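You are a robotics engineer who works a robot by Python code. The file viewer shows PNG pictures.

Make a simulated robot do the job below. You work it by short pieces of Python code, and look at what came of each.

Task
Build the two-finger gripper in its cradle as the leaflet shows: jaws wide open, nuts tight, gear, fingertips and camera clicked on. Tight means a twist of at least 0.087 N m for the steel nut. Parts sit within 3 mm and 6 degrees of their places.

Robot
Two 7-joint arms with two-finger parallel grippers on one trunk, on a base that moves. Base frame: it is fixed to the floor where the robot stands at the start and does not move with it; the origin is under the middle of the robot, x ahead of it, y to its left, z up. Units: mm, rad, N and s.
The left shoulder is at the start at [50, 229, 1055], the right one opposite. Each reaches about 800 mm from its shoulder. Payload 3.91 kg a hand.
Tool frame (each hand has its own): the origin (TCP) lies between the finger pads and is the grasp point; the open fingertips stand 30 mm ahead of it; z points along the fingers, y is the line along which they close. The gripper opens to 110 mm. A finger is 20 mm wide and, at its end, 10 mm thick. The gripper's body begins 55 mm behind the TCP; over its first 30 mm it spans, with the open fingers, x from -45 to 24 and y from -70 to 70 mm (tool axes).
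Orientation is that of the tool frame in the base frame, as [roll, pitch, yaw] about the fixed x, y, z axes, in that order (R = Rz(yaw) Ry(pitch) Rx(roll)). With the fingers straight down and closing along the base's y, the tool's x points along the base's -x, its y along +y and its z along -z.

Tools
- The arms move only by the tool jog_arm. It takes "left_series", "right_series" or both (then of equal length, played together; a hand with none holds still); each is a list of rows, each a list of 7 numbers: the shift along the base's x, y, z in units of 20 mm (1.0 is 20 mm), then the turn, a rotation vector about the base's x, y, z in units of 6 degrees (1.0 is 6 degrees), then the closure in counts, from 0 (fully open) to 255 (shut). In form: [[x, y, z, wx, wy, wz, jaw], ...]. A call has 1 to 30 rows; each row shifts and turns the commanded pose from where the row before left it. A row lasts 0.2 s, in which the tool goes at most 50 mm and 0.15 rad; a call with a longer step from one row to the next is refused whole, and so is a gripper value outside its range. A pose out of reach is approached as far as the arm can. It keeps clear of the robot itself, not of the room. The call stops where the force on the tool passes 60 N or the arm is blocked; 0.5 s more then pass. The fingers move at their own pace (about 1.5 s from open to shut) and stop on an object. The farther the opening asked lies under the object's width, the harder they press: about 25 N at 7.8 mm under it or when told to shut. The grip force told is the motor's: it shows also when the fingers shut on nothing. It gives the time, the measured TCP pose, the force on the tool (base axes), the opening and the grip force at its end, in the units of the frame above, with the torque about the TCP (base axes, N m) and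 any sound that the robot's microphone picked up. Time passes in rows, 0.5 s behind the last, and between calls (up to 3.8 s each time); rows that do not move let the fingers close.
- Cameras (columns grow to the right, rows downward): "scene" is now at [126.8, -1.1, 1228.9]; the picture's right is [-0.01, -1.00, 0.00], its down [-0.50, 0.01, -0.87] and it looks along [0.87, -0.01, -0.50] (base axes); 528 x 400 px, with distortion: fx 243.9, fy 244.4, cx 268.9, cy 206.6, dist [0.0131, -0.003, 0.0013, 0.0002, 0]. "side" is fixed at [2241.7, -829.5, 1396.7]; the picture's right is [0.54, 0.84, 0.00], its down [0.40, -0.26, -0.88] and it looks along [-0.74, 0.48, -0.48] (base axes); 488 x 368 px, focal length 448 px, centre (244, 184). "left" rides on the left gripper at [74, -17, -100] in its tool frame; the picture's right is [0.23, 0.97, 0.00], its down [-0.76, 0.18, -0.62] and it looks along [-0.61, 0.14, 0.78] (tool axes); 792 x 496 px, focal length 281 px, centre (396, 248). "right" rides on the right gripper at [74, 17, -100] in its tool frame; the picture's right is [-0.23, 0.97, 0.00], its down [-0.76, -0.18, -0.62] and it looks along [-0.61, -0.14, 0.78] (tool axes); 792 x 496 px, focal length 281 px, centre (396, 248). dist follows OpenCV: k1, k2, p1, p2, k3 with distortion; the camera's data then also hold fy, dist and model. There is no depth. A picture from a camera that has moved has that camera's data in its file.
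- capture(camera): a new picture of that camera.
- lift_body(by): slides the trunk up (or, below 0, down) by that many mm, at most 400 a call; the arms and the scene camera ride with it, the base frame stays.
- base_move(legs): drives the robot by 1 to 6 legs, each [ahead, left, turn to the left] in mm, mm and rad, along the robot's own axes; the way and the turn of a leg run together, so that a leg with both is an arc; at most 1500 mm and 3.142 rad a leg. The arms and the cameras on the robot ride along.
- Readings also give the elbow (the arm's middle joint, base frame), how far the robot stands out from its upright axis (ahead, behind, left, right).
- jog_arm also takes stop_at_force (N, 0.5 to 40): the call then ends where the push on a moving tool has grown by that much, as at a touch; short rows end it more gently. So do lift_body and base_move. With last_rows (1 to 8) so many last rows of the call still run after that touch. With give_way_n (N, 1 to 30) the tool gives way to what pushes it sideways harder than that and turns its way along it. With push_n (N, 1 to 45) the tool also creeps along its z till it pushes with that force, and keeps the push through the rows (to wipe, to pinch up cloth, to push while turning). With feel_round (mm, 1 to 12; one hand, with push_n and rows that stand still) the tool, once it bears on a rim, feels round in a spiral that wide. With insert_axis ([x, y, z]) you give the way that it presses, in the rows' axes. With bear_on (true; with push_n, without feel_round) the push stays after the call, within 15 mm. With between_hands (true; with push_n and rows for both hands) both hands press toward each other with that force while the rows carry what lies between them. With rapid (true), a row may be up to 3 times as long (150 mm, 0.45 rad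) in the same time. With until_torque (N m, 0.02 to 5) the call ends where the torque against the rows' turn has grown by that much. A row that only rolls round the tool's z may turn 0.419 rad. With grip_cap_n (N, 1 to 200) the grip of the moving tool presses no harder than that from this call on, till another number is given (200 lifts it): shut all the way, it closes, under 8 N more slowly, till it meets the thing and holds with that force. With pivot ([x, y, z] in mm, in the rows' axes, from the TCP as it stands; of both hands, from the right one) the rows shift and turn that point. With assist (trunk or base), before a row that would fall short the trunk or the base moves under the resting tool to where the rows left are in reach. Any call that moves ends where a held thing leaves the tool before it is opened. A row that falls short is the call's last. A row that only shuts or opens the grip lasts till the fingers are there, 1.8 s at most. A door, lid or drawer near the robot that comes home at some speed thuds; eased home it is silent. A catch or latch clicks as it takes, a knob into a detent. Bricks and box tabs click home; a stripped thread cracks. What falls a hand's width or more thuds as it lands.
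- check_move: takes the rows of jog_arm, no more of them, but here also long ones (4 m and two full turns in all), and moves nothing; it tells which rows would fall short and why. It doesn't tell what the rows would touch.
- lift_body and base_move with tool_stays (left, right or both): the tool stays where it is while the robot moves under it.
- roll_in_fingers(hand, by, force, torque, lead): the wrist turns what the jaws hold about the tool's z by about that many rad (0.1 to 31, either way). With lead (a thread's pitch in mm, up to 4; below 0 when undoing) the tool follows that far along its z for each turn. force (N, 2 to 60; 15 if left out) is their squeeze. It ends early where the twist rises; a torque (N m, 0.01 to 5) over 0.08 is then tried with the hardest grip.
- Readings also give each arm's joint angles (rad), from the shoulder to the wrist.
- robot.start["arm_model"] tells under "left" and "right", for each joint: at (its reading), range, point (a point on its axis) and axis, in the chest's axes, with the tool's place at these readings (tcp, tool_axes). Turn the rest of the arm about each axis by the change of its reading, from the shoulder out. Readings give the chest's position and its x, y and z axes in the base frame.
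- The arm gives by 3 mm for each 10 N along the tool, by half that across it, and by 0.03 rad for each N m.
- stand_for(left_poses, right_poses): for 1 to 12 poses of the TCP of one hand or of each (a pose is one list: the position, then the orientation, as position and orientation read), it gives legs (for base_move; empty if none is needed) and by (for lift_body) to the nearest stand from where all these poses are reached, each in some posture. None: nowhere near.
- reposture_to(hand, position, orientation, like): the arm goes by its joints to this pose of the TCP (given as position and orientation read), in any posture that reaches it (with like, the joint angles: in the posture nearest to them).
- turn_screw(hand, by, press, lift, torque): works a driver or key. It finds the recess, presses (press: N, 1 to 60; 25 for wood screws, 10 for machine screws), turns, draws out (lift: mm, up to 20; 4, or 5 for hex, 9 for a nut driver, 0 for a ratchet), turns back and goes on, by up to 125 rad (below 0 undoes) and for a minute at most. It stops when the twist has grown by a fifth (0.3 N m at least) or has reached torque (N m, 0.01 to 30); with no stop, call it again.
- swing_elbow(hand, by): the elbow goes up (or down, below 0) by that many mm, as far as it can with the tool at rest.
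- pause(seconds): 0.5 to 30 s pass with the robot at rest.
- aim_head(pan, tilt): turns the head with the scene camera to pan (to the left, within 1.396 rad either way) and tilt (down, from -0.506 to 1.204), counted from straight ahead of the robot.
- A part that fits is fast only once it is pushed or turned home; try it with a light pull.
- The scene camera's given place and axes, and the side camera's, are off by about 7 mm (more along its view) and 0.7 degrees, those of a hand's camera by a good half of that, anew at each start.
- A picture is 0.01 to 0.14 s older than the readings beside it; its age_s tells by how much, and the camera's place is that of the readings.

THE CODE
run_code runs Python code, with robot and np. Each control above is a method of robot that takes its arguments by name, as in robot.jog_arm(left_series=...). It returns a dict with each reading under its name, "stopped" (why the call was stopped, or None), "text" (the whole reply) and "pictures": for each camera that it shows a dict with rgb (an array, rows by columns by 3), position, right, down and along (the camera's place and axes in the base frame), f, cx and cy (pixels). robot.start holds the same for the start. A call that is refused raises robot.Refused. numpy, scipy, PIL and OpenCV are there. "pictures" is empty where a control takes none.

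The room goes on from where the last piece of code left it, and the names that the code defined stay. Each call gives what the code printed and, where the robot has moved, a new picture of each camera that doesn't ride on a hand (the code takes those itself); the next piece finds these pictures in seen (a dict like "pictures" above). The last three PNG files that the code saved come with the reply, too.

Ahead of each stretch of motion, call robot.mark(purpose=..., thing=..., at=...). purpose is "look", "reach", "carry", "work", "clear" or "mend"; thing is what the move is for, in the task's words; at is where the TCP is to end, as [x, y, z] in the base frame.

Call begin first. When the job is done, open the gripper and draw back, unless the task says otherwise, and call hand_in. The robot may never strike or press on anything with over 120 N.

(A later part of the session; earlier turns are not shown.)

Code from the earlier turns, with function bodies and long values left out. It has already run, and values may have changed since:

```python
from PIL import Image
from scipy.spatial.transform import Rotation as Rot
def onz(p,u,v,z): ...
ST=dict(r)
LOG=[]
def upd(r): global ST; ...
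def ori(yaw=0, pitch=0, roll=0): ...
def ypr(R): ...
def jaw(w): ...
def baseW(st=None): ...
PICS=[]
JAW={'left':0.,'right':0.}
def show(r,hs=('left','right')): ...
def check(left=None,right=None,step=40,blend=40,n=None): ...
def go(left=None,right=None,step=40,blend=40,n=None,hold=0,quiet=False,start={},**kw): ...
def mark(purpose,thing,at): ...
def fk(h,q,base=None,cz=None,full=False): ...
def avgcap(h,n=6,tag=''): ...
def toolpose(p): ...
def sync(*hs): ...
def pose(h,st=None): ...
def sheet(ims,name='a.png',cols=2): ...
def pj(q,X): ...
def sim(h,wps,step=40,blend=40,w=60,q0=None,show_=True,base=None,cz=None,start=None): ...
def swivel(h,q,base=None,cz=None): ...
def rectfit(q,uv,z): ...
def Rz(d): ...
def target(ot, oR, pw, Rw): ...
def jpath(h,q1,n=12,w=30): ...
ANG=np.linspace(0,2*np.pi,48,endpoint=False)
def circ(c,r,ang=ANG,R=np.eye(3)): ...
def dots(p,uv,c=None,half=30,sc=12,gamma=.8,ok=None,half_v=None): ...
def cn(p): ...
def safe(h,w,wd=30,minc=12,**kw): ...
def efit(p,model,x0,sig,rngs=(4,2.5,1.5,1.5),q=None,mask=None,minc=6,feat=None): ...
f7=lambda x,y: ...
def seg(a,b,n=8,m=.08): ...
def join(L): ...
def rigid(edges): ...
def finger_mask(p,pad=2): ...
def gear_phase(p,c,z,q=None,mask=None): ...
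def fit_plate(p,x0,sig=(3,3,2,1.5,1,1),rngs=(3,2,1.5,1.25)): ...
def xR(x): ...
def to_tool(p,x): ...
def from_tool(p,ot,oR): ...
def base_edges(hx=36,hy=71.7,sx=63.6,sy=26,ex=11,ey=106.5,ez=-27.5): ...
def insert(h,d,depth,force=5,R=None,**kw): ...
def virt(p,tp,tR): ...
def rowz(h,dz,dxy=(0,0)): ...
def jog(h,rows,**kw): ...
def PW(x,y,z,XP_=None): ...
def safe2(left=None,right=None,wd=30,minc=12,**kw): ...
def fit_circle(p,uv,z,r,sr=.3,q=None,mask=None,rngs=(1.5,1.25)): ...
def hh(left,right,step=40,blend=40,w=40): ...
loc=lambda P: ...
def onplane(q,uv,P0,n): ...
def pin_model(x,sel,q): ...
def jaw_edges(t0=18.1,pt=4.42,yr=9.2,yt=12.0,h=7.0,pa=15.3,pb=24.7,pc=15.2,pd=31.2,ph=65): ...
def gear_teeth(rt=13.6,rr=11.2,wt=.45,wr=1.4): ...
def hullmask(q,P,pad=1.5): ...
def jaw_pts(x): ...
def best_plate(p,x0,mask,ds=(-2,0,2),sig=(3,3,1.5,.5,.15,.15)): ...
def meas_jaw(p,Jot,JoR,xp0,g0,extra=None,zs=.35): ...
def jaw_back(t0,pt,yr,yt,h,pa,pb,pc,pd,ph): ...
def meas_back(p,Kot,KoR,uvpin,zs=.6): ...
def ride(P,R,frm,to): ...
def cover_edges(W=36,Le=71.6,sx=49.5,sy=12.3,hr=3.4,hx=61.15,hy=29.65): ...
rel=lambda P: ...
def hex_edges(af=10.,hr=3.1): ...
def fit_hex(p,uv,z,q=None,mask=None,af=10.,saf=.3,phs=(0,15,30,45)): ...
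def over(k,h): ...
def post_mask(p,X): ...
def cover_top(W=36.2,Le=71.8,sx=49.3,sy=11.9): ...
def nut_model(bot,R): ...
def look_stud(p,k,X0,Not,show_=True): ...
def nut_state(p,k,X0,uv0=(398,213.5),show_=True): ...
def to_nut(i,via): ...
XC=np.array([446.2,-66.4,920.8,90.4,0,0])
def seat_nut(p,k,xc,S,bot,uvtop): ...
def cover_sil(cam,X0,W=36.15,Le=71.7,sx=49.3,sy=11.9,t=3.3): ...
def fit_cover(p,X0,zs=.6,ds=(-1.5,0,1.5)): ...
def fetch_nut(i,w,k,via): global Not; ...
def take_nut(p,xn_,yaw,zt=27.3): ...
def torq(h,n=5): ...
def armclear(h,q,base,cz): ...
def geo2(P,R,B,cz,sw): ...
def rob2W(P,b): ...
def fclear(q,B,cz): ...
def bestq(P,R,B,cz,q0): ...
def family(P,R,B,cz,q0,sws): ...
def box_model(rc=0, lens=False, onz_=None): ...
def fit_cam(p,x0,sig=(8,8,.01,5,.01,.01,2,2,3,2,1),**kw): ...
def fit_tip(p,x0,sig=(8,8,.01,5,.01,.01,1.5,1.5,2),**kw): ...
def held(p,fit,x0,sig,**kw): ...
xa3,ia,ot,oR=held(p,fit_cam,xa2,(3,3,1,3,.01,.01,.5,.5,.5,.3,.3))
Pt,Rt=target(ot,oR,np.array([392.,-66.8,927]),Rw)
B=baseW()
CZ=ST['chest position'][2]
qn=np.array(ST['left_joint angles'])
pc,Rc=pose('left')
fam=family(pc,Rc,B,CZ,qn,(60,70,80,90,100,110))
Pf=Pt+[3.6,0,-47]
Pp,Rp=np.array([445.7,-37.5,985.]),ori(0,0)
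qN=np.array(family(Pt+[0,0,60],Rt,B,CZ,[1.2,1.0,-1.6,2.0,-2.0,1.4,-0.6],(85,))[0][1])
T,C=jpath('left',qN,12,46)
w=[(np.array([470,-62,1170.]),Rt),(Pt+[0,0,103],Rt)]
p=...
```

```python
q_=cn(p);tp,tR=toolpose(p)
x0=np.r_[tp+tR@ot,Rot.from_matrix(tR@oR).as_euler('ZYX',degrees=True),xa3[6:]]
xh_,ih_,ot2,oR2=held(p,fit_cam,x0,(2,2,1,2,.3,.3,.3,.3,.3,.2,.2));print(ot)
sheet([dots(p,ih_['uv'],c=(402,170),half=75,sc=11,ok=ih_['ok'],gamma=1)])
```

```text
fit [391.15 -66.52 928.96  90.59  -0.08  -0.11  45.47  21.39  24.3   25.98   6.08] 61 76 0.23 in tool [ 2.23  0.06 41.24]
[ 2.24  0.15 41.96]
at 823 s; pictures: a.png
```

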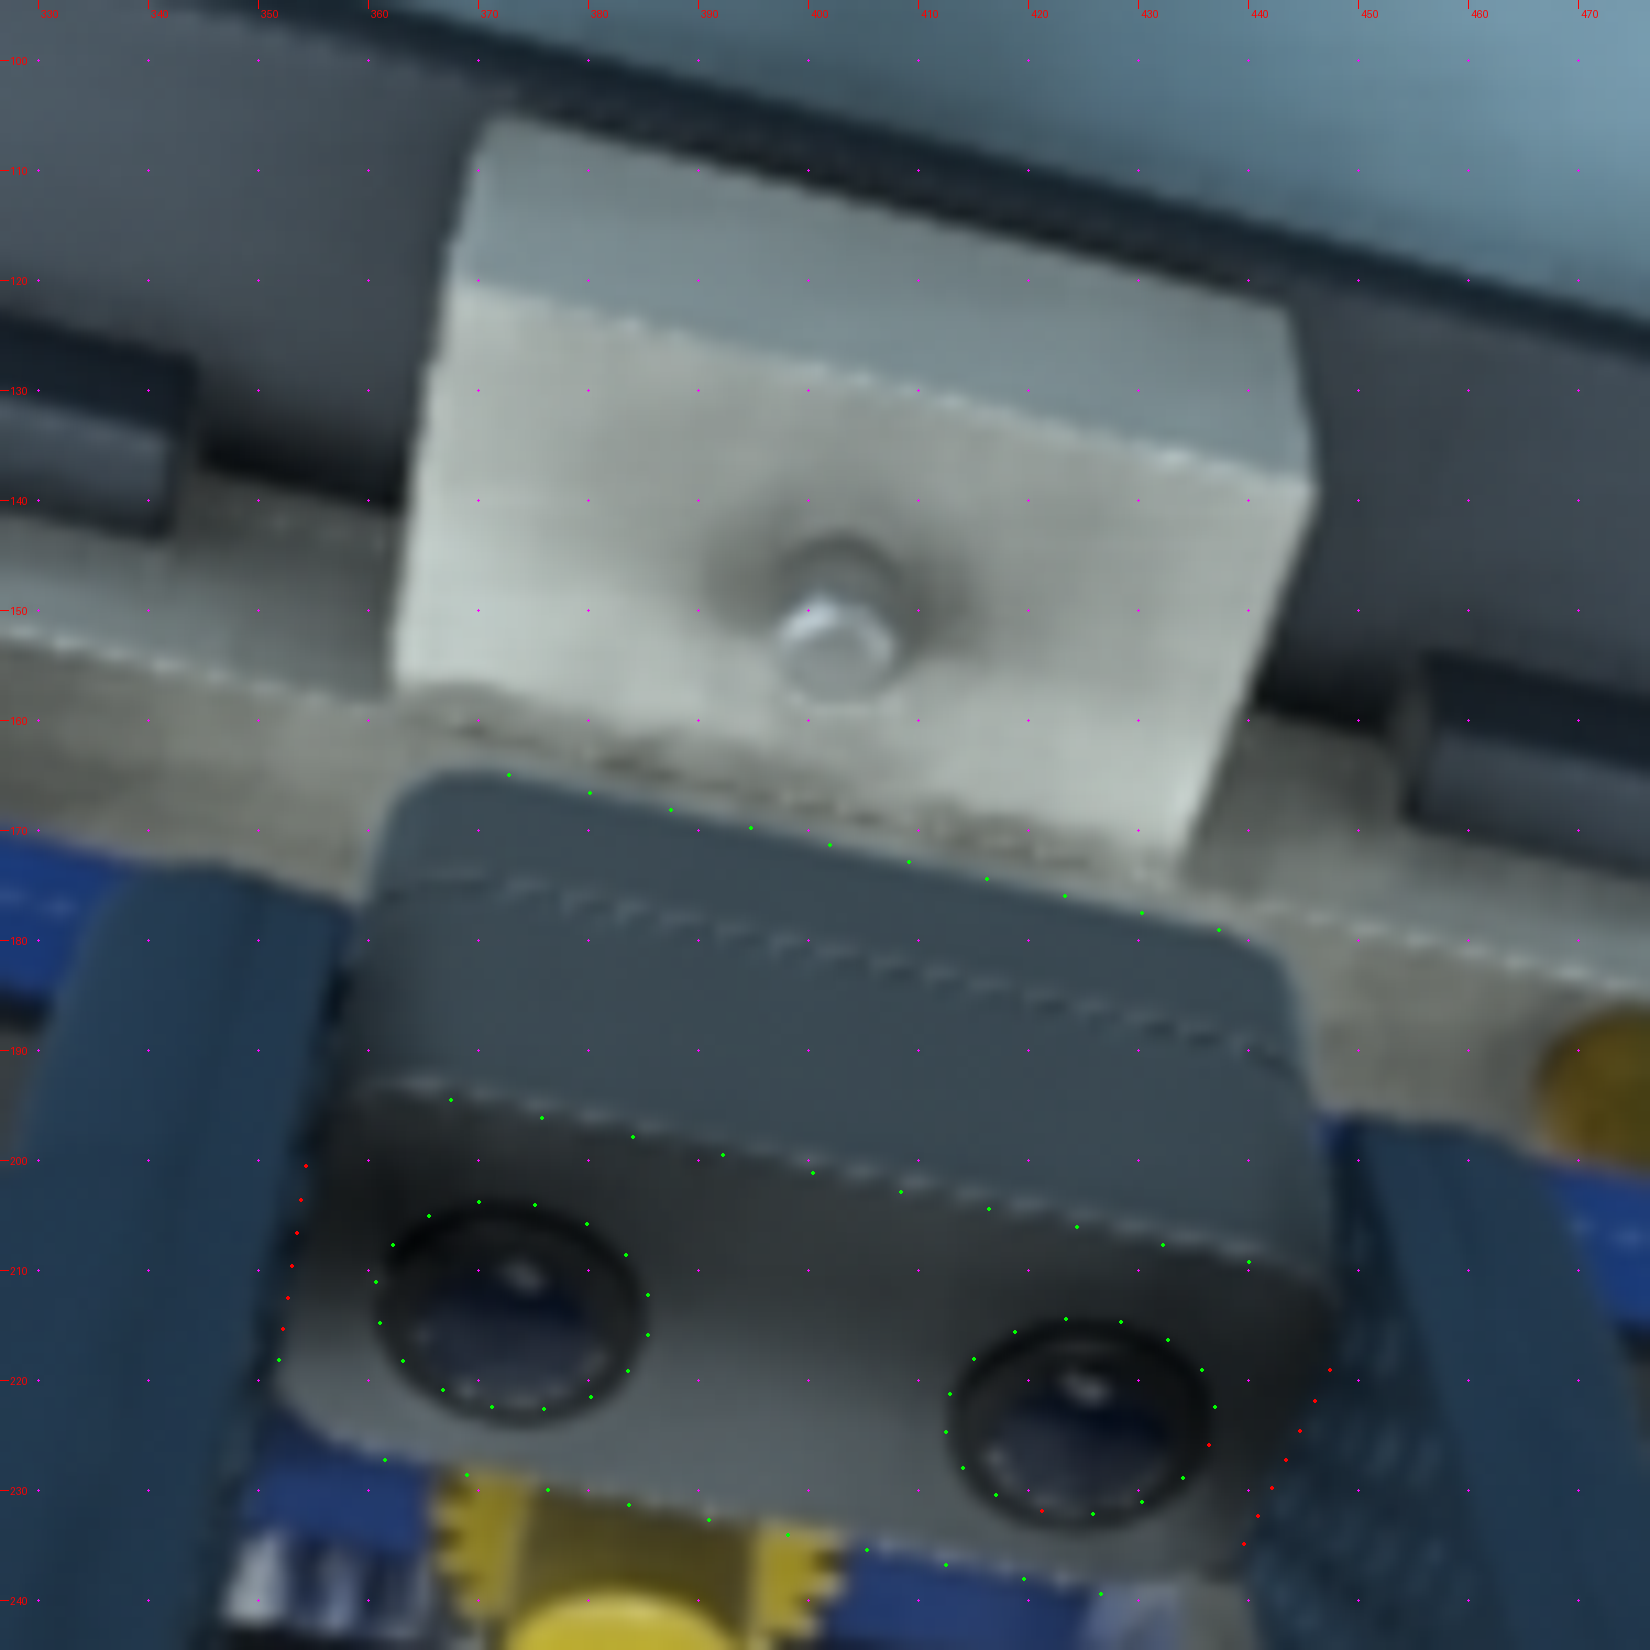

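```python
print(rectfit(q_,[(367.3,120.3),(446.3,138.8),(434,173.5),(362,157)],882),onz(q_,402.4,154.0,889.4))
def shelf_edges(L,D,H):
    # origin: middle of the top front edge; local x along W y (yaw 90), local y toward the robot
    return join([seg((-L/2,0,0),(L/2,0,0),12),seg((-L/2,0,-H),(L/2,0,-H),12),seg((-L/2,0,0),(-L/2,-D,0),10),seg((L/2,0,0),(L/2,-D,0),10),seg((-L/2,0,0),(-L/2,0,-H),6,.15),seg((L/2,0,0),(L/2,0,-H),6,.15)])
f0=(onz(q_,367.3,120.3,882)+onz(q_,446.3,138.8,882))/2
xs,is_=efit(p,rigid(shelf_edges),[*f0,90.4,0,0,50,24,18],[2,2,.01,1,.01,.01,2,.01,3],q=q_,rngs=(2,1.5,1.25));print(xs.round(2),is_['n'],is_['N'],is_['mad'])
pg,rp,m=fit_circle(p,(402.4,154.0),889.4,2.7,sr=.5);print(pg.round(2),rp,m)
xb,ib=efit(p,rigid(lambda r:circ((0,0,0),r,np.radians(np.linspace(110,250,12)))),[pg[0],pg[1],882,0,0,0,3.7],[1,1,.01,.01,.01,.01,.3],q=q_,rngs=(1.5,1.25),minc=3);print(xb.round(2),ib['n'],ib['mad'])
xc,ic=fit_cover(p,XC);print(xc.round(2),ic['n'],ic['mad'])
sheet([dots(p,np.vstack([is_['uv'],ib['uv'],pj(q_,circ(pg,rp,ANG[::3])[0])]),c=(404,140),half=50,sc=14,gamma=1)])
```

```text
(array([393.55, -66.03, 882.  ]), np.float64(51.5), np.float64(26.2), np.float64(90.4), np.float64(1.2)) [393.32 -66.21 889.4 ]
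[380.14 -66.42 882.    90.69   0.    -0.    51.62  24.    18.  ] 44 56 0.16
[393.23 -66.26 889.4 ] 3.3724635436751655 0.16
[393.43 -66.09 882.     0.     0.    -0.     3.84] 11 0.07
[445.54 -66.15 919.7   90.19  -0.     0.11] 46 0.38
at 823 s; pictures: a.png
```

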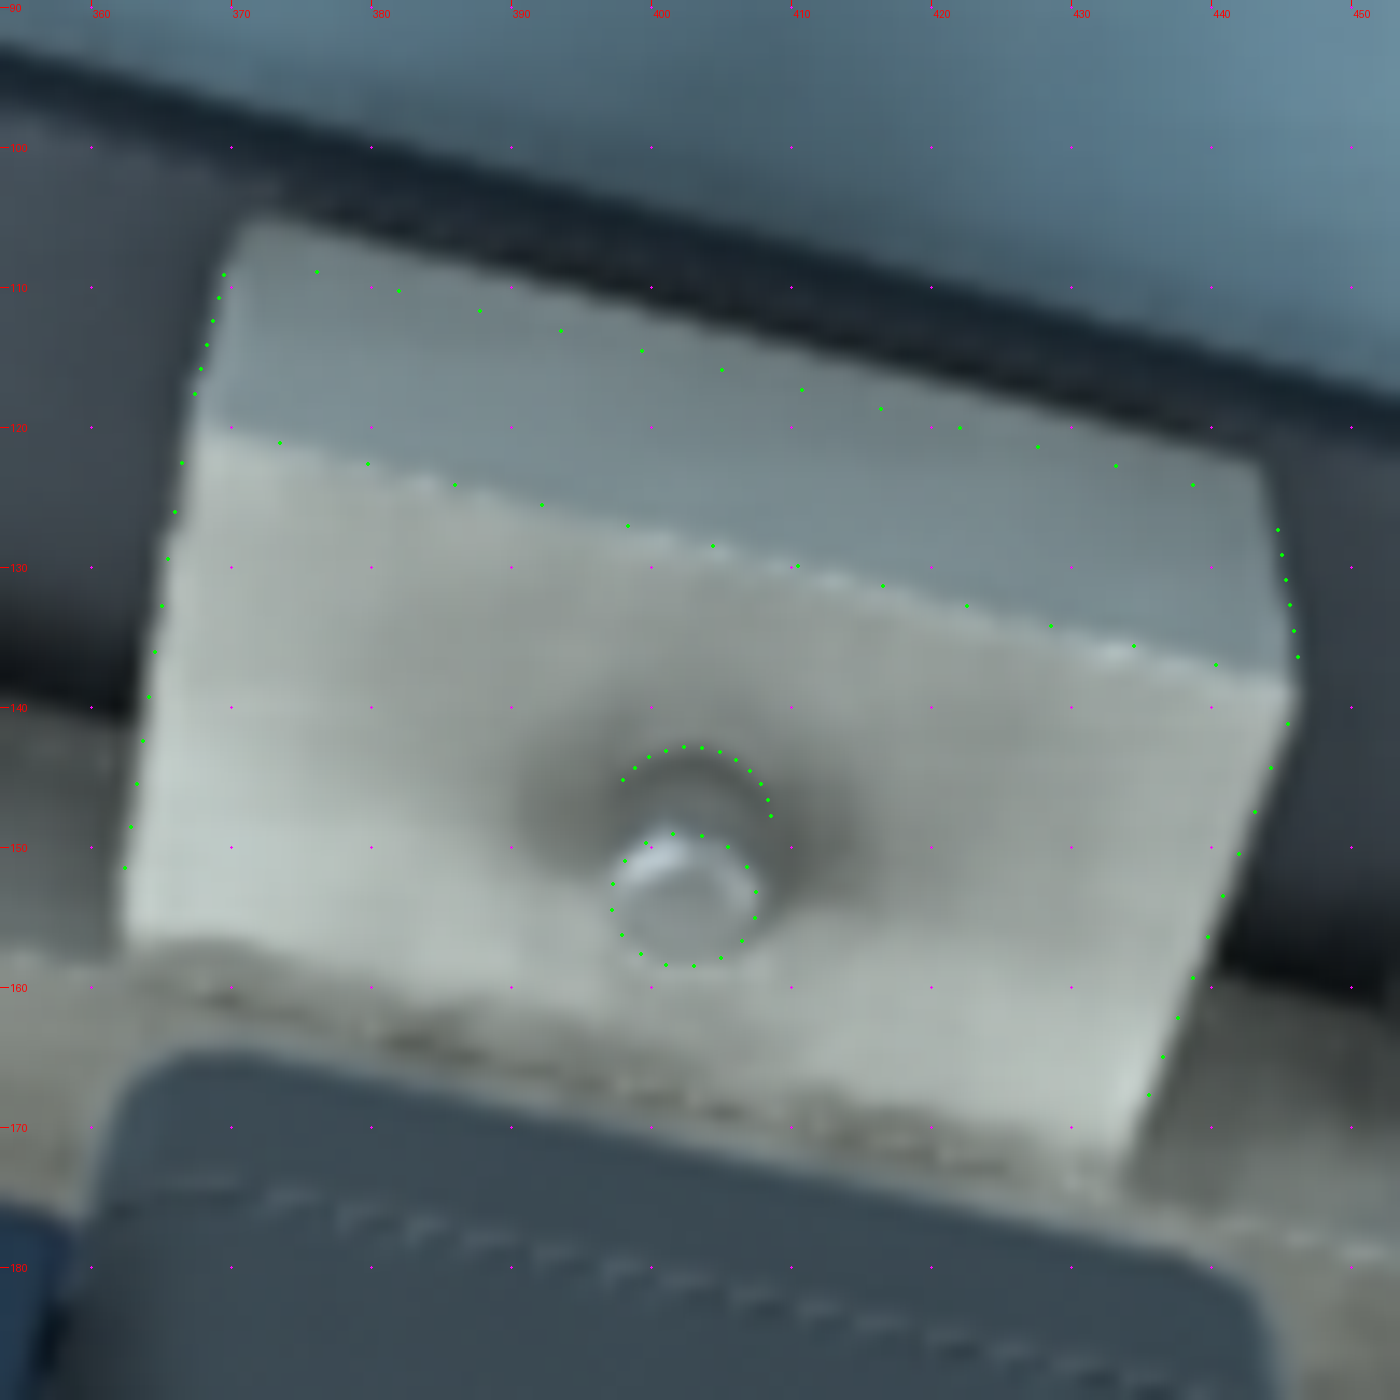

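```python
cb=tp+tR@ot;print(cb)
Rw=Rz(90.5);Pt2,Rt2=target(ot,oR,np.array([393.6,-66.2,892.]),Rw);print(Pt2-tp,ypr(Rt2))
d=Pt2-tp
r=insert('left',d[:2],-d[2],force=4,R=Rt2)
p=avgcap('left',6,'cam over peg');q_=cn(p);tp,tR=toolpose(p)
def cam_mask(p,pad=2):
    tp,tR=toolpose(p);P=np.array([(a*23,b*11,h) for a in(-1,1) for b in(-1,1) for h in(0,24.3)])@(tR@oR).T+tp+tR@ot
    m1=hullmask(cn(p),P,pad);m2=finger_mask(p,pad);return lambda U:m1(U)&m2(U)
def fit_shelf(p,x0,sz=1.0):
    return efit(p,rigid(shelf_edges),x0,[2,2,sz,1,.01,.01,.05,.01,.05],q=cn(p),rngs=(3,2,1.5,1.25),mask=cam_mask(p))
pp=[x for x in PICS if x['tag']=='cam over shelf'][-1]
xs,is_=efit(pp,rigid(shelf_edges),[*f0,90.4,0,0,51.6,24,23.5],[2,2,.01,1,.01,.01,2,.01,3],q=cn(pp),rngs=(2,1.5,1.25));print(xs.round(2),is_['n'],is_['N'],is_['mad'])
xs2,i2_=fit_shelf(p,xs);print(xs2.round(2),i2_['n'],i2_['N'],i2_['mad'])
PEG=np.array([393.35,-66.18,882])-xs[:3]
cb=tp+tR@ot;print('camera bottom',cb.round(2),'peg foot',(xs2[:3]+PEG).round(2),'diff',(xs2[:3]+PEG-cb).round(2),'obj ypr',Rot.from_matrix(tR@oR).as_euler('ZYX',degrees=True).round(2))
sheet([dots(p,i2_['uv'],c=(402,180),half=75,sc=11,ok=i2_['ok'],gamma=.9)])
```

```text
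[391.27 -66.43 928.25]
[  2.22   0.26 -36.26] [ 0.61  9.85 -0.44]
left pos [390.7 -65.9 932.6] ypr [ 0.55  9.68 -0.44] F [-0.2 -0.4 -1. ] T [0.02 0.   0.  ] w 45.0 gf 24.5 elb [ 533.   82. 1315.] q [-0.873, 2.37, 0.466, 2.149, -1.527, 0.995, -0.532]
t 825.0 stopped None base [ 77.66 280.76  -1.49] chest z 1182.9 {"left joints allow a turn about the tool's z of": [2.443, -3.491]}
went [  3.86   0.91 -36.57] [ 0.43  9.64 -0.31]
[380.16 -66.4  882.    90.58   0.    -0.    51.61  24.    22.54] 56 56 0.15
[381.09 -65.8  882.09  90.59   0.    -0.    51.61  24.    22.53] 43 56 0.12
camera bottom [395.09 -65.48 891.68] peg foot [394.28 -65.57 882.09] diff [-0.81 -0.1  -9.59] obj ypr [90.34 -0.13  0.21]
at 825 s; pictures: scene, side, a.png
```

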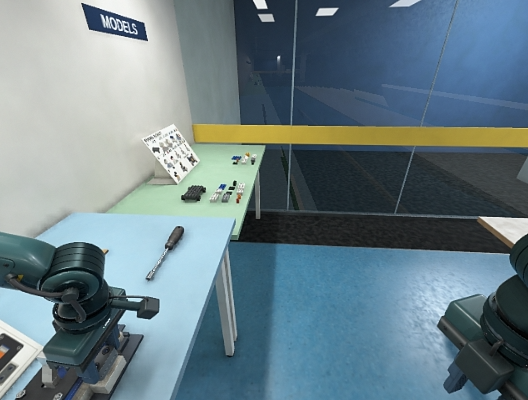

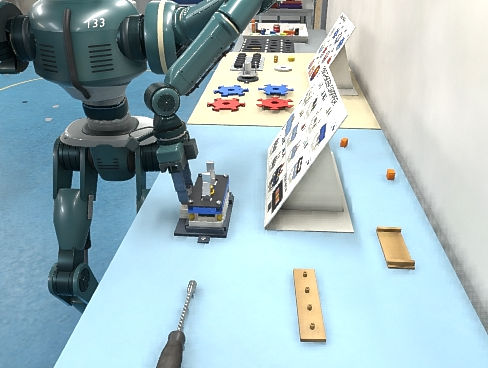

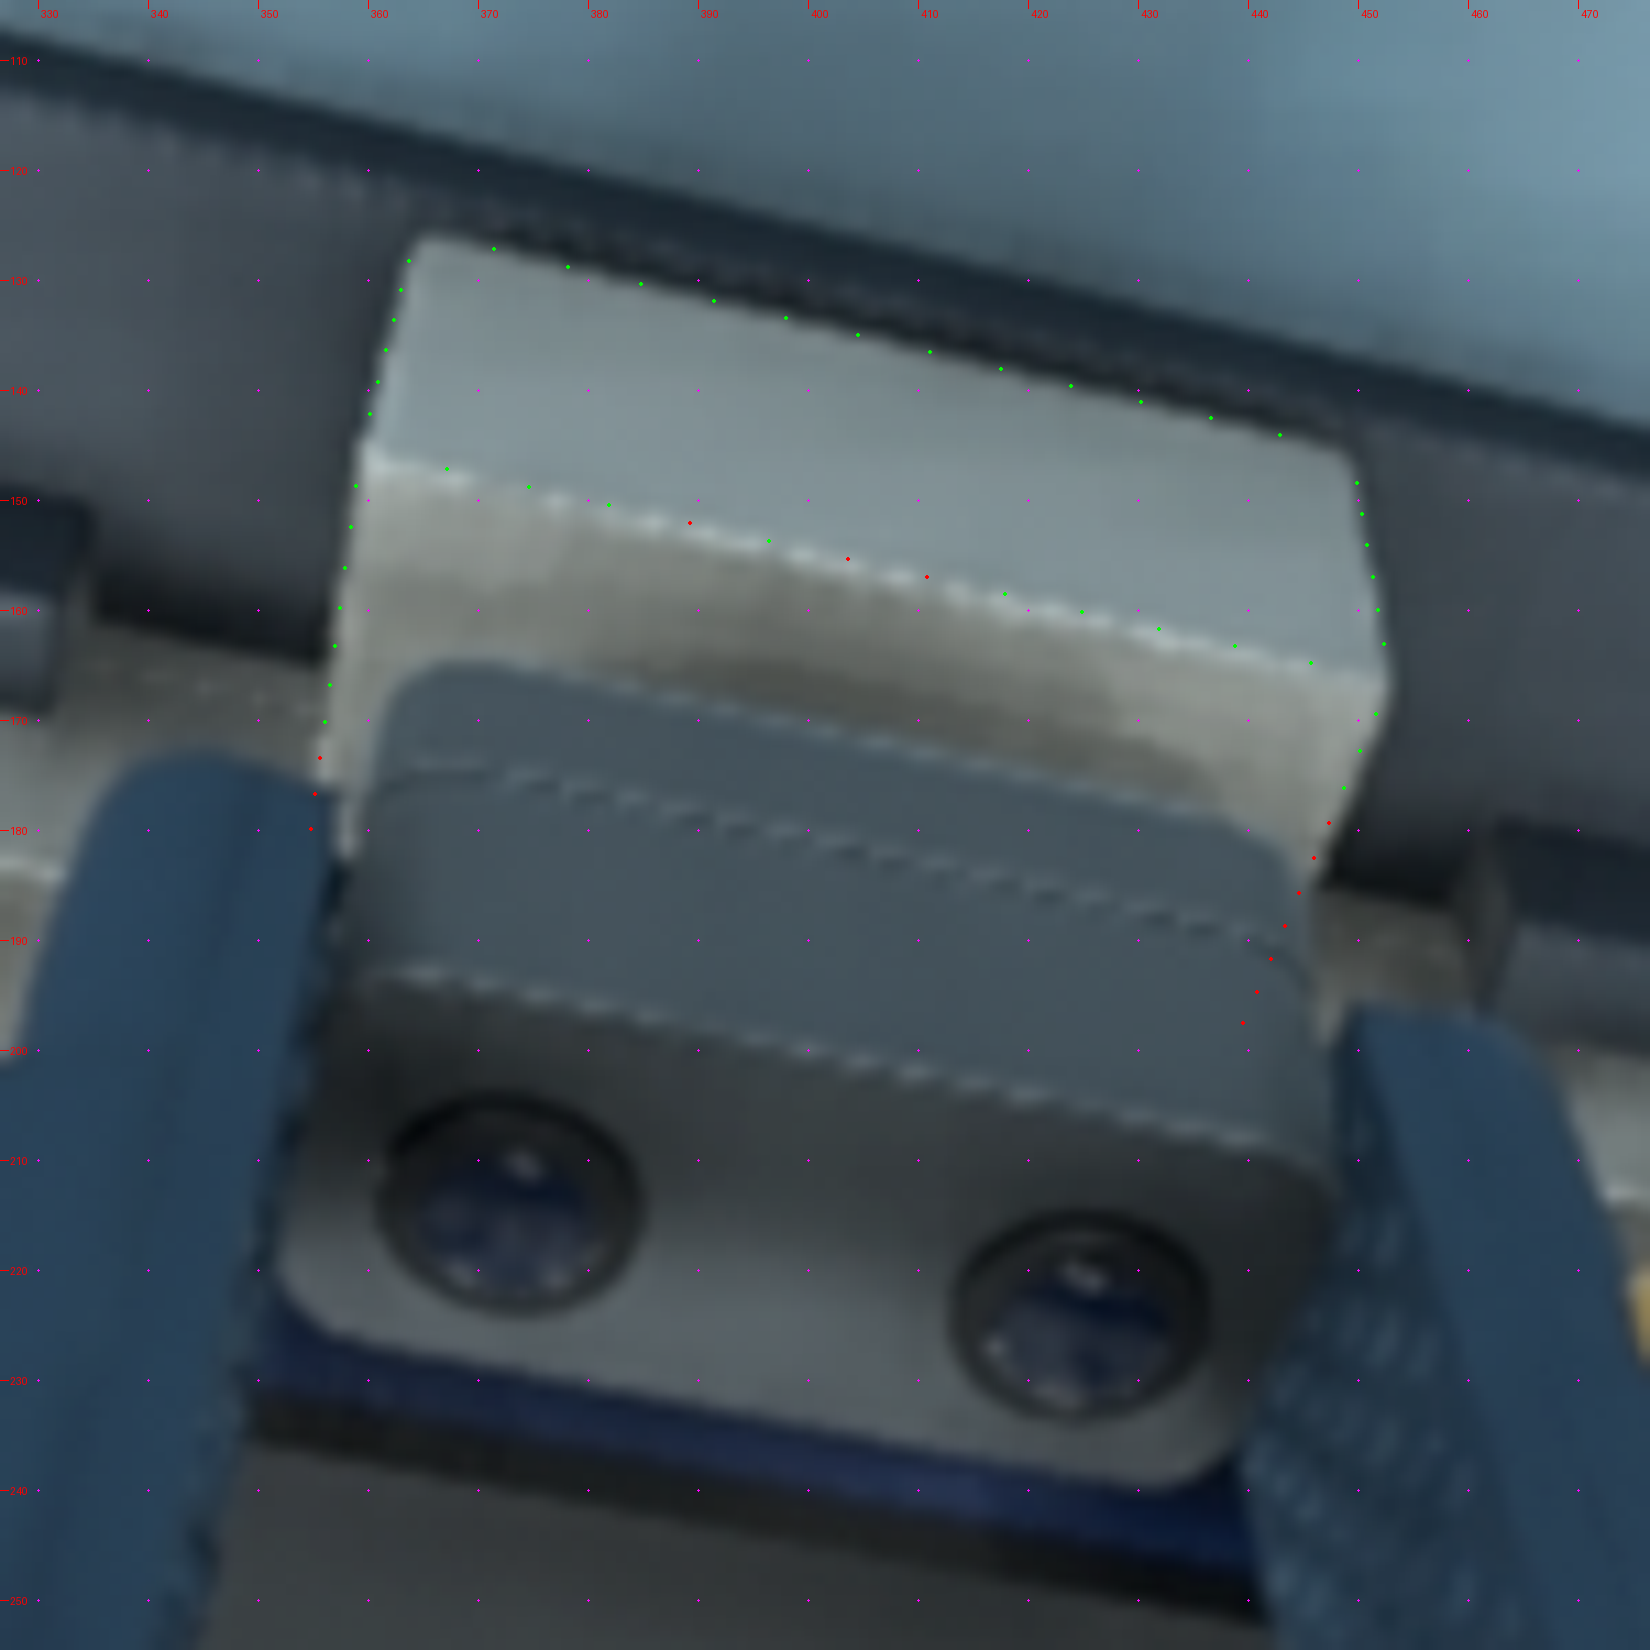

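```python
for i,L in enumerate(LOG):
    if 'click' in L['text'].lower():
        for K in LOG[i-2:i+3]: print(K['time'],K['stopped'],K['left_contact_force'],K['right_contact_force'],K['left_position'][2],K['right_position'][2],[l for l in K['text'].split('\n') if 'click' in l.lower()])
mark('work','camera',pose('left')[0]+[-0.8,-0.1,-9.6])
r=insert('left',(-0.7,-0.1),11,force=5)
def cam_state(tag):
    global p,xs2
    p=avgcap('left',6,tag);tp,tR=toolpose(p)
    x0=np.r_[tp+tR@ot,Rot.from_matrix(tR@oR).as_euler('ZYX',degrees=True),xa3[6:]]
    xh_,ih_,ot2,oR2=held(p,fit_cam,x0,(2,2,1,2,1,.3,.1,.1,.1,.1,.1))
    xs2,i2_=fit_shelf(p,xs2);cb=tp+tR@ot
    print('shelf',xs2[:4].round(2),i2_['n'],i2_['mad'],'peg foot - camera bottom',(xs2[:3]+PEG-cb).round(2))
    sheet([dots(p,np.vstack([i2_['uv'],ih_['uv']]),c=(402,185),half=65,sc=10,ok=np.r_[i2_['ok'],ih_['ok']],gamma=.9)])
cam_state('cam on peg')
```

```text
left pos [389.8 -65.3 923.6] ypr [ 0.72  9.97 -0.61] F [1.9 0.  2.1] T [ 0.02  0.03 -0.1 ] w 45.0 gf 25.5 elb [ 533.   77. 1312.] q [-0.902, 2.384, 0.461, 2.143, -1.557, 0.974, -0.503]
t 826.5 stopped None base [ 77.66 280.76  -1.49] chest z 1182.9 {"left joints allow a turn about the tool's z of": [2.443, -3.491], 'heard': 'snap'}
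went [ -0.18  -0.25 -10.02] [ 0.62  9.93 -0.59]
fit [394.01 -66.06 883.71  90.89  -0.25  -0.57  45.53  21.13  24.37  25.92   6.04] 51 76 0.32 in tool [ 2.99 -0.02 39.77]
shelf [381.55 -66.44 883.22  90.28] 42 0.27 peg foot - camera bottom [-0.39 -0.31  1.53]
at 826 s; pictures: scene, side, a.png
```

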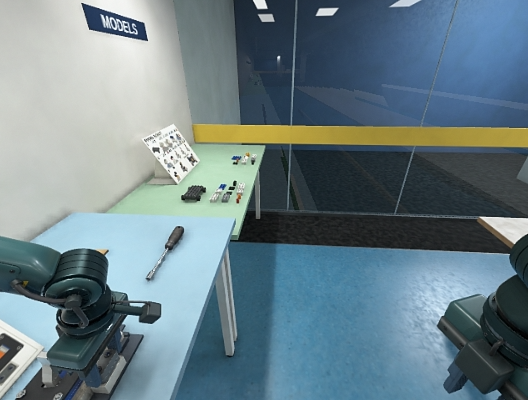

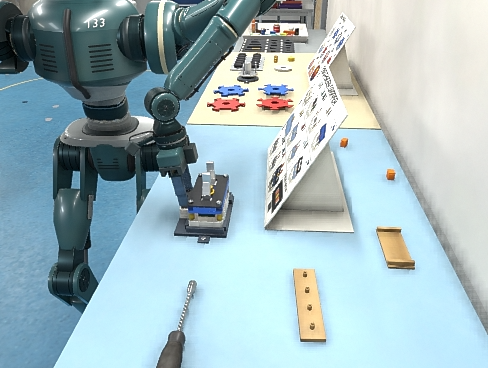

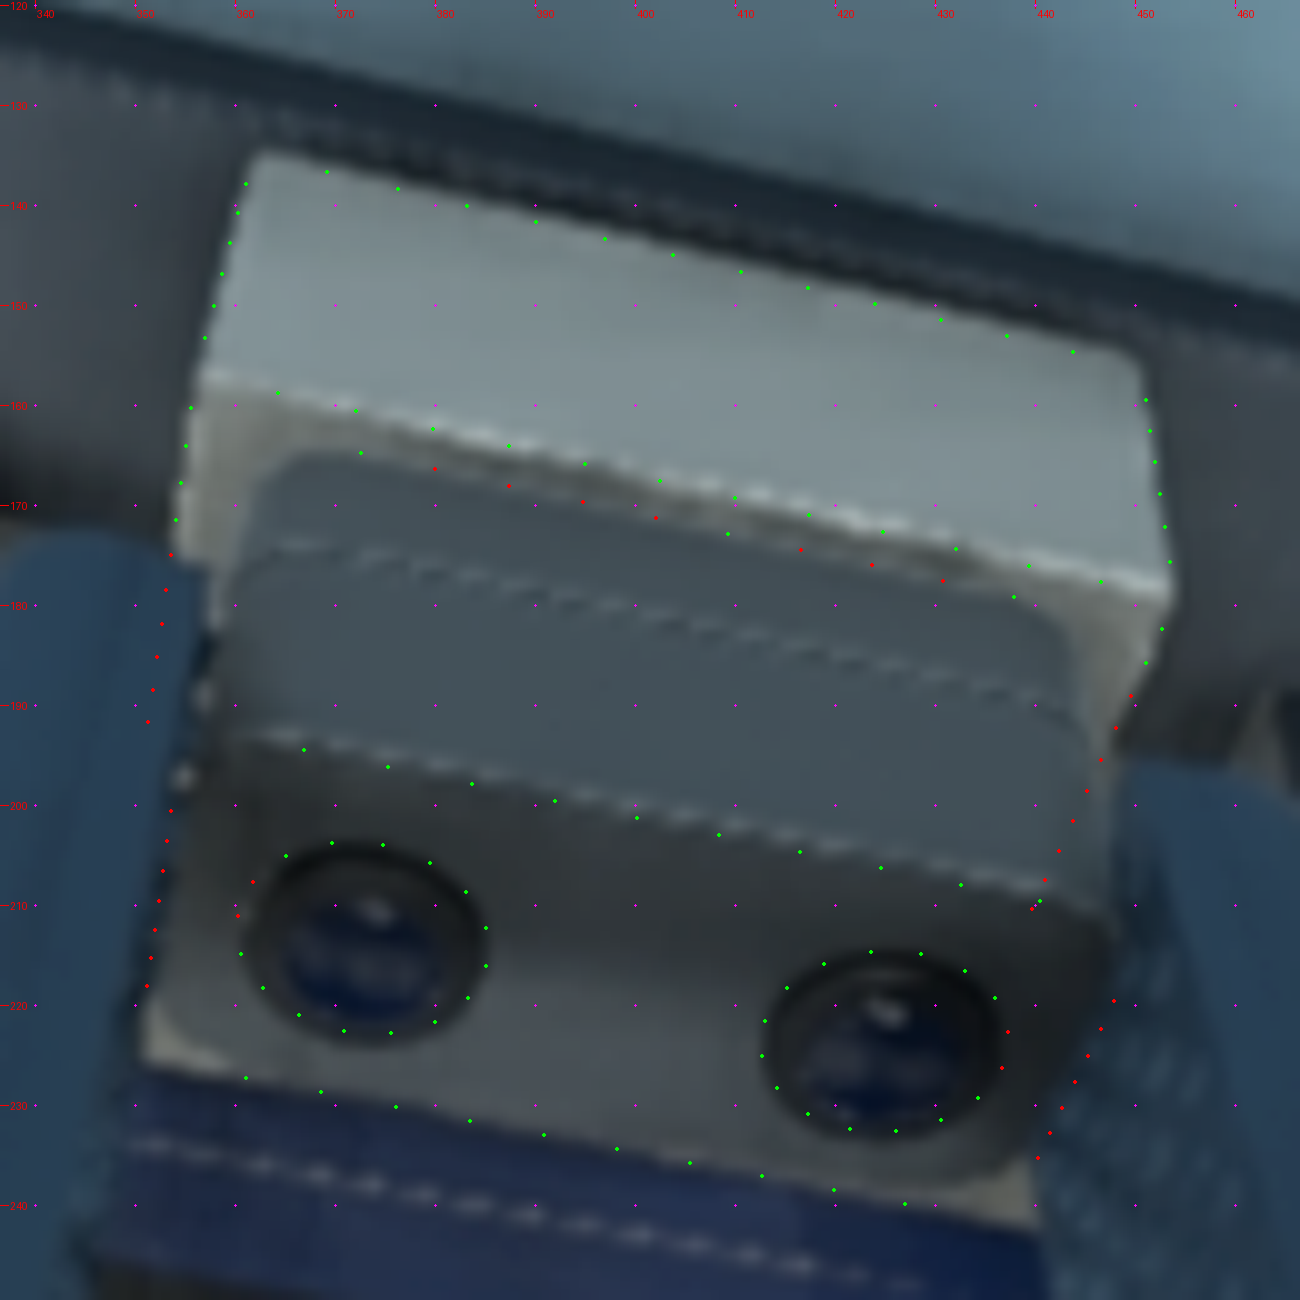

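```python
for i,L in enumerate(LOG):
    if 'heard' in L:
        print('---',L['heard'])
        for K in LOG[i-1:i+4]: print(K['time'],str(K['stopped'])[:60],K['left_contact_force'],K['right_contact_force'],K['left_position'][2],K['right_position'][2],K.get('heard'))
```

```text
--- snap
141.6 None [0.5, -0.7, -0.3] [-0.9, 0.1, -0.1] 882.2 958.6 None
143.5 stopped in row 5 (right hand): the force on the tool changed [0.3, -0.2, 0.1] [0.1, 1.0, -0.7] 882.5 946.3 snap
144.6 None [-0.1, 0.1, 0.2] [-0.1, -0.8, 10.8] 882.5 946.2 None
146.3 None [-0.5, 0.0, -0.7] [-0.8, 0.1, -1.1] 882.6 949.1 None
147.1 None [0.4, -0.2, -0.6] [-0.3, -0.8, 5.7] 882.6 946.8 None
--- snap
825.0 None [0.2, -0.4, -1.0] [-0.4, 0.1, 0.8] 932.6 1021.2 None
826.5 None [1.1, 1.5, 2.1] [0.4, -0.8, -0.4] 923.6 1021.2 snap
at 826 s; pictures: none, as the robot has not moved
```

```python
Z=lambda h='left':[0]*6+[JAW[h]]
r=jog('left',[rowz('left',-0.8),rowz('left',-0.7),Z(),Z()])
z0=pose('left')[0][2]
r=jog('left',[rowz('left',1.0),rowz('left',1.0),rowz('left',0.8),Z(),Z(),Z()])
print('rose',pose('left')[0][2]-z0)
cam_state('cam pull')
```

```text
left pos [389.6 -65.4 923.6] ypr [ 0.72 10.08 -0.61] F [4.1 0.4 6.7] T [0.03 0.07 0.02] w 45.0 gf 24.7 elb [ 532.   75. 1311.] q [-0.904, 2.388, 0.463, 2.143, -1.557, 0.974, -0.501]
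t 827.3 stopped None base [ 77.66 280.76  -1.49] chest z 1182.9 {'left_mean force': [1.42, 3.77, 6.25], 'right_mean force': [0.5, 0.12, -0.08], "left joints allow a turn about the tool's z of": [2.443, -3.491]}
left pos [389.7 -65.4 923.6] ypr [ 0.72  9.97 -0.61] F [ 0.5 -0.4 -3.1] T [-0.04  0.02  0.02] w 45.0 gf 24.6 elb [ 533.   75. 1311.] q [-0.901, 2.384, 0.461, 2.145, -1.557, 0.974, -0.501]
t 828.6 stopped None base [ 77.58 280.7   -1.49] chest z 1182.9 {'left_mean force': [0.12, -0.17, -2.82], 'right_mean force': [0.12, 0.3, 0.31], "left joints allow a turn about the tool's z of": [2.443, -3.491]}
rose -0.05478047409519604
fit [394.03 -66.14 883.47  90.91  -0.23  -0.54  45.53  21.13  24.37  25.91   6.03] 53 76 0.33 in tool [ 2.86  0.03 39.98]
shelf [381.25 -66.59 883.44  90.14] 42 0.27 peg foot - camera bottom [-0.55 -0.33  1.81]
at 829 s; pictures: scene, side, a.png
```

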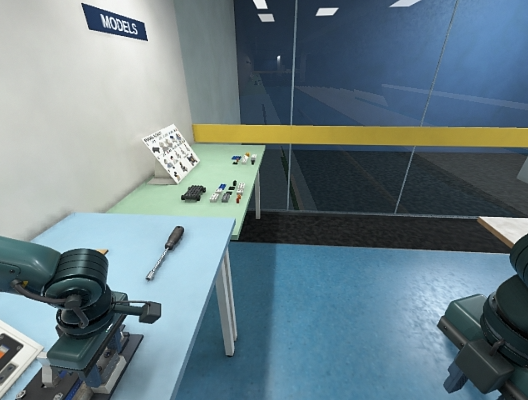

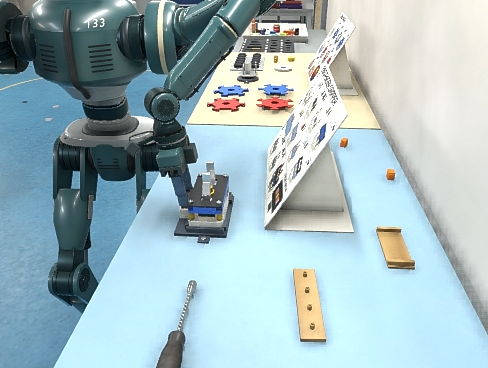

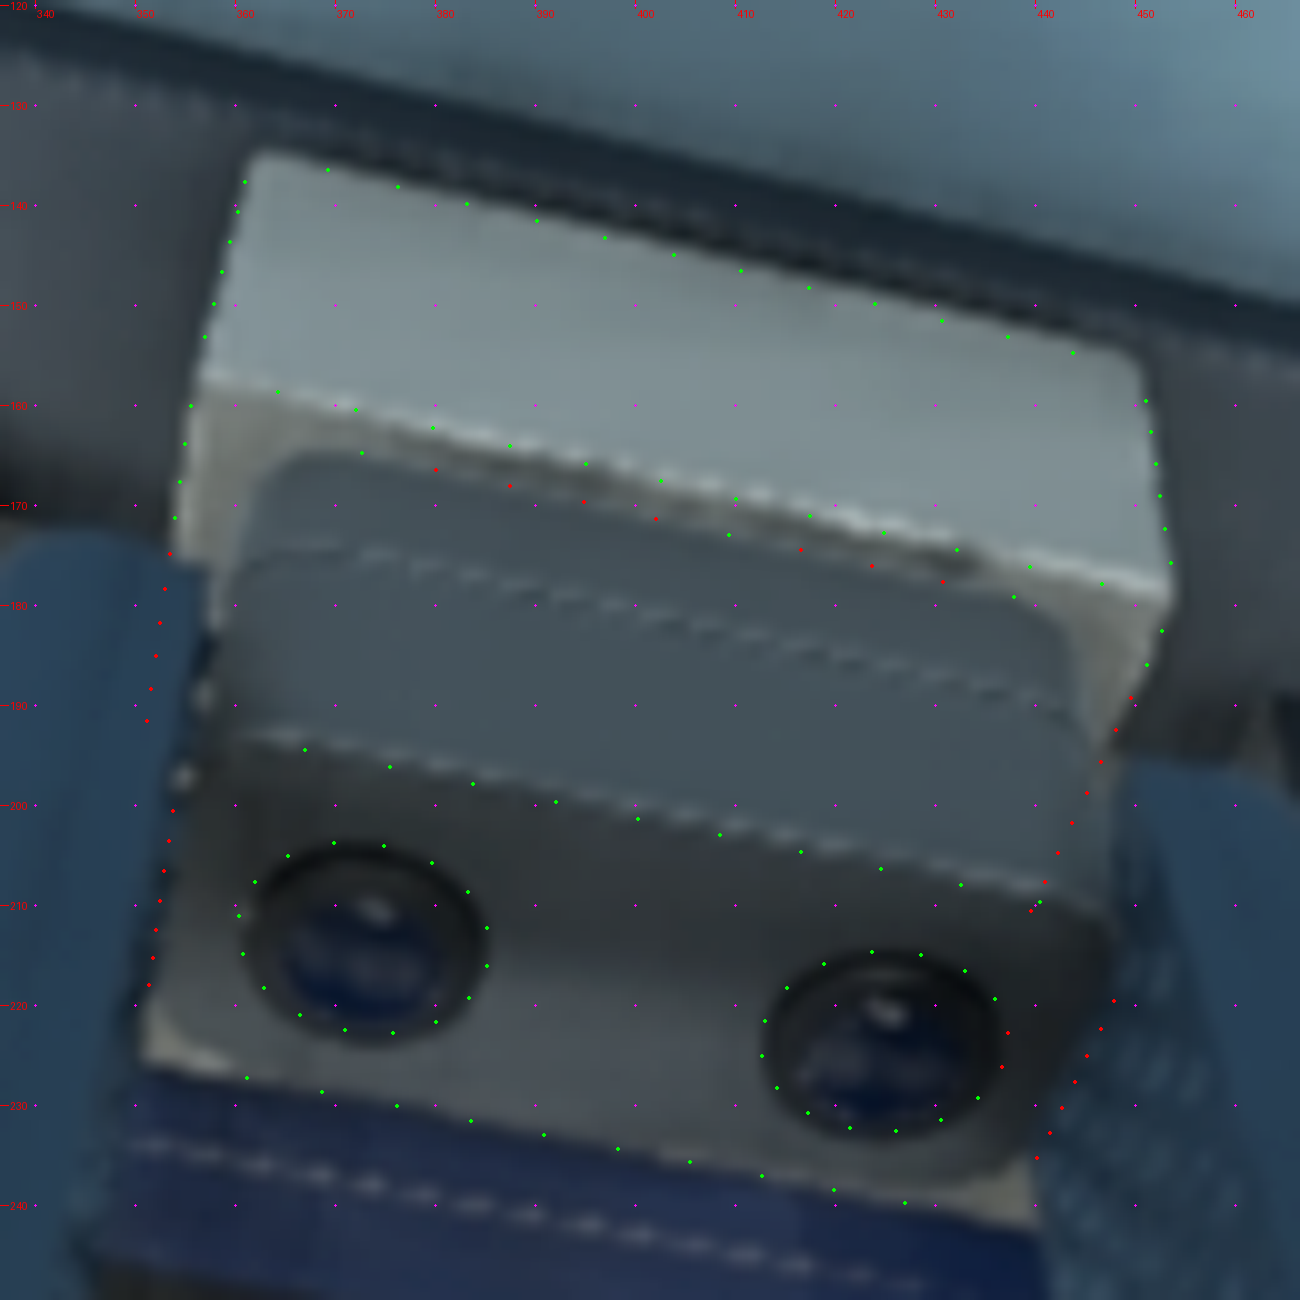

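```python
p0,R0=pose('left');R1=ori(1.3,10)
mark('clear','camera',[420,-50,1100])
JAW['left']=jaw(57)
r=jog('left',[rowz('left',-0.8),Z()])
w=[(p0+[-4,0,30],R0,57),(p0+[-4,0,100],R0,50),(np.array([450,-35,1098.]),R1,38)]
if safe('left',w,wd=57,step=40,blend=40):
    r=go(left=w,step=40,blend=40)
    mark('reach','fingertip',[882.6,160.2,890])
    r=upd(robot.lift_body(by=float(1282-ST['chest position'][2])));show(r,['left']);sync('left')
    B=baseW();CZ=ST['chest position'][2]
    w=[(np.array([600,45,1200.]),R1,36),(np.array([780,130,1200.]),R1,36),(np.array([868,160,1165.]),R1,36)]
    q=sim('left',w,step=45,blend=80,w=36);print(swivel('left',q));c=check(left=w,step=45,blend=80)
```

```text
left pos [388.9 -65.9 924.1] ypr [ 0.72  9.97 -0.61] F [ 0.2 -0.6  0.8] T [0.04 0.   0.02] w 57.1 gf 0.0 elb [ 530.   75. 1312.] q [-0.902, 2.388, 0.463, 2.145, -1.555, 0.974, -0.499]
t 829.4 stopped None base [ 77.66 280.76  -1.49] chest z 1182.9 {"left joints allow a turn about the tool's z of": [2.443, -3.491]}
8 rows: every row is in reach
min clearance 177 at 0 q [-0.28  2.07  0.43  2.17 -1.24  1.51 -0.88]
left pos [ 450.8  -35.9 1097.7] ypr [ 1.52  9.8  -0.09] F [-0.4  0.3  0.4] T [-0.05  0.03  0.  ] w 37.6 gf 0.1 elb [ 583.  214. 1329.] q [-0.283, 2.08, 0.429, 2.149, -1.237, 1.501, -0.894]
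t 831.5 stopped None base [ 77.58 280.7   -1.49] chest z 1182.5 {"left joints allow a turn about the tool's z of": [2.094, -4.014]}
left pos [ 452.1  -37.8 1196.4] ypr [1.52 9.91 0.03] F [-0.1 -0.4 -0.6] T [ 0.02 -0.03  0.  ] w 37.6 gf 0.0 elb [ 580.  210. 1427.] q [-0.286, 2.084, 0.429, 2.147, -1.237, 1.497, -0.894]
t 833.3 stopped None base [ 77.58 280.7   -1.49] chest z 1280.9 {}
0 [ 460.  -31. 1196.] [-0.24  2.04  0.4   2.16 -1.26  1.53 -0.91] 0.0 [238.0, 270.0, 296.0] [ 587.  220. 1418.]
1 [ 478.  -21. 1197.] [-0.15  1.95  0.33  2.17 -1.31  1.6  -0.95] 0.0 [222.0, 246.0, 285.0] [ 598.  237. 1397.]
2 [ 506.   -6. 1197.] [ 0.03  1.77  0.24  2.17 -1.4   1.77 -1.02] 0.0 [197.0, 194.0, 270.0] [ 613.  257. 1347.]
3 [ 544.   15. 1198.] [ 0.44  1.94 -0.28  2.14 -1.35  1.61 -1.19] 0.0 [166.0, 235.0, 285.0] [ 598.  301. 1385.]
4 [ 582.   34. 1199.] [ 0.59  2.05 -0.5   2.1  -1.33  1.53 -1.36] 0.0 [133.0, 256.0, 299.0] [ 584.  332. 1401.]
5 [ 620.   54. 1200.] [ 0.67  2.11 -0.65  2.03 -1.33  1.48 -1.51] 0.0 [100.0, 253.0, 282.0] [ 574.  352. 1408.]
6 [ 658.   72. 1200.] [ 0.72  2.16 -0.76  1.94 -1.33  1.45 -1.66] 0.0 [69.0, 238.0, 244.0] [ 567.  366. 1410.]
7 [ 696.   91. 1200.] [ 0.76  2.17 -0.84  1.84 -1.33  1.43 -1.8 ] 0.0 [48.0, 228.0, 205.0] [ 565.  373. 1409.]
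8 [ 735.  109. 1200.] [ 0.78  2.17 -0.9   1.71 -1.33  1.42 -1.94] 0.0 [49.0, 223.0, 167.0] [ 565.  375. 1405.]
9 [ 773.  126. 1197.] [ 0.78  2.14 -0.95  1.57 -1.33  1.41 -2.07] 0.0 [69.0, 220.0, 128.0] [ 570.  372. 1399.]
10 [ 811.  141. 1187.] [ 0.79  2.1  -1.    1.41 -1.33  1.4  -2.2 ] 0.0 [96.0, 216.0, 90.0] [ 578.  364. 1388.]
11 [ 840.  150. 1176.] [ 0.78  2.04 -1.02  1.28 -1.34  1.38 -2.29] 0.0 [120.0, 208.0, 62.0] [ 586.  354. 1377.]
12 [ 859.  157. 1169.] [ 0.78  2.   -1.03  1.18 -1.34  1.38 -2.36] 0.0 [126.0, 200.0, 43.0] [ 592.  345. 1369.]
13 [ 868.  160. 1165.] [ 0.78  1.98 -1.03  1.12 -1.34  1.38 -2.39] 0.0 [125.0, 196.0, 34.0] [ 595.  340. 1364.]
71.14196331989689
14 rows: every row is in reach
at 833 s; pictures: scene, side
```

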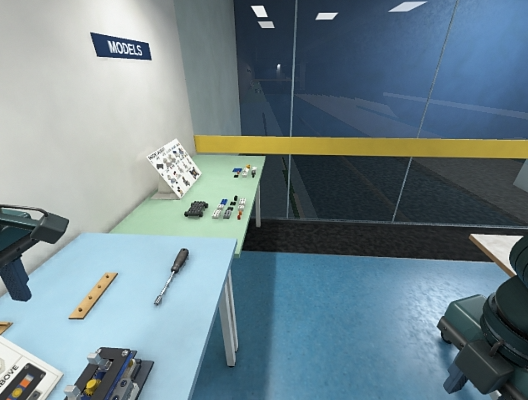

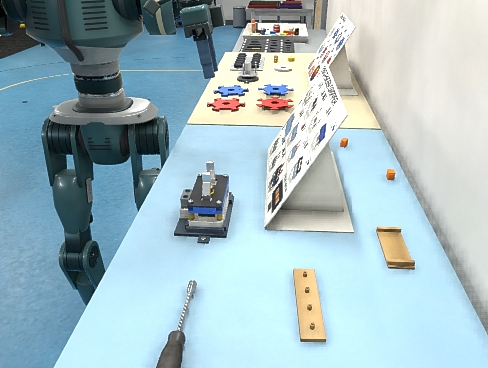

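```python
qn=np.array(ST['left_joint angles']);pc,Rc=pose('left');print(swivel('left',qn))
Pg=np.array([887.8,160.2,858.5])-30*R1[:,2];Ph=Pg+[-2,0,45]
w=[(np.array([600,45,1200.]),R1,36),(np.array([780,130,1202.]),R1,36),(np.array([866,160,1170.]),R1,36),(Ph,R1,36)]
for o in family(pc,Rc,B,CZ,qn,(60,50,45,40,35)):
    q=sim('left',w+[(Pg,R1,36)],step=45,blend=70,w=36,q0=o[1],show_=False)
    print(o[0],o[1],(fk('left',o[1],B,CZ,True)[2][3]-fk('left',qn,B,CZ,True)[2][3]).round(0),'->',q.round(2),round(swivel('left',q)),fclear(q,B,CZ))
```

```text
67.56130942690358
60 [-0.2, 2.19, 0.29, 2.16, -1.17, 1.39, -0.93] [-17.   6.  29.] -> [ 0.59  1.49 -1.59  0.73 -0.86  0.77 -2.61] 35 (np.float64(51.6), 138)
50 [-0.15, 2.34, 0.16, 2.16, -1.07, 1.25, -1.0] [-46.   7.  65.] -> [ 0.52  1.49 -1.5   0.73 -0.88  0.77 -2.61] 36 (np.float64(51.2), 138)
45 [-0.13, 2.41, 0.11, 2.16, -1.02, 1.18, -1.05] [-61.   8.  80.] -> [ 0.49  1.49 -1.46  0.73 -0.89  0.78 -2.61] 37 (np.float64(51.0), 138)
40 [-0.12, 2.49, 0.06, 2.16, -0.96, 1.11, -1.09] [-80.   7.  95.] -> [ 0.45  1.49 -1.41  0.73 -0.9   0.78 -2.6 ] 37 (np.float64(50.8), 138)
35 [-0.12, 2.56, 0.01, 2.16, -0.9, 1.05, -1.15] [-96.   4. 107.] -> [ 0.41  1.49 -1.37  0.73 -0.91  0.78 -2.6 ] 38 (np.float64(50.6), 138)
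at 833 s; pictures: none, as the robot has not moved
```

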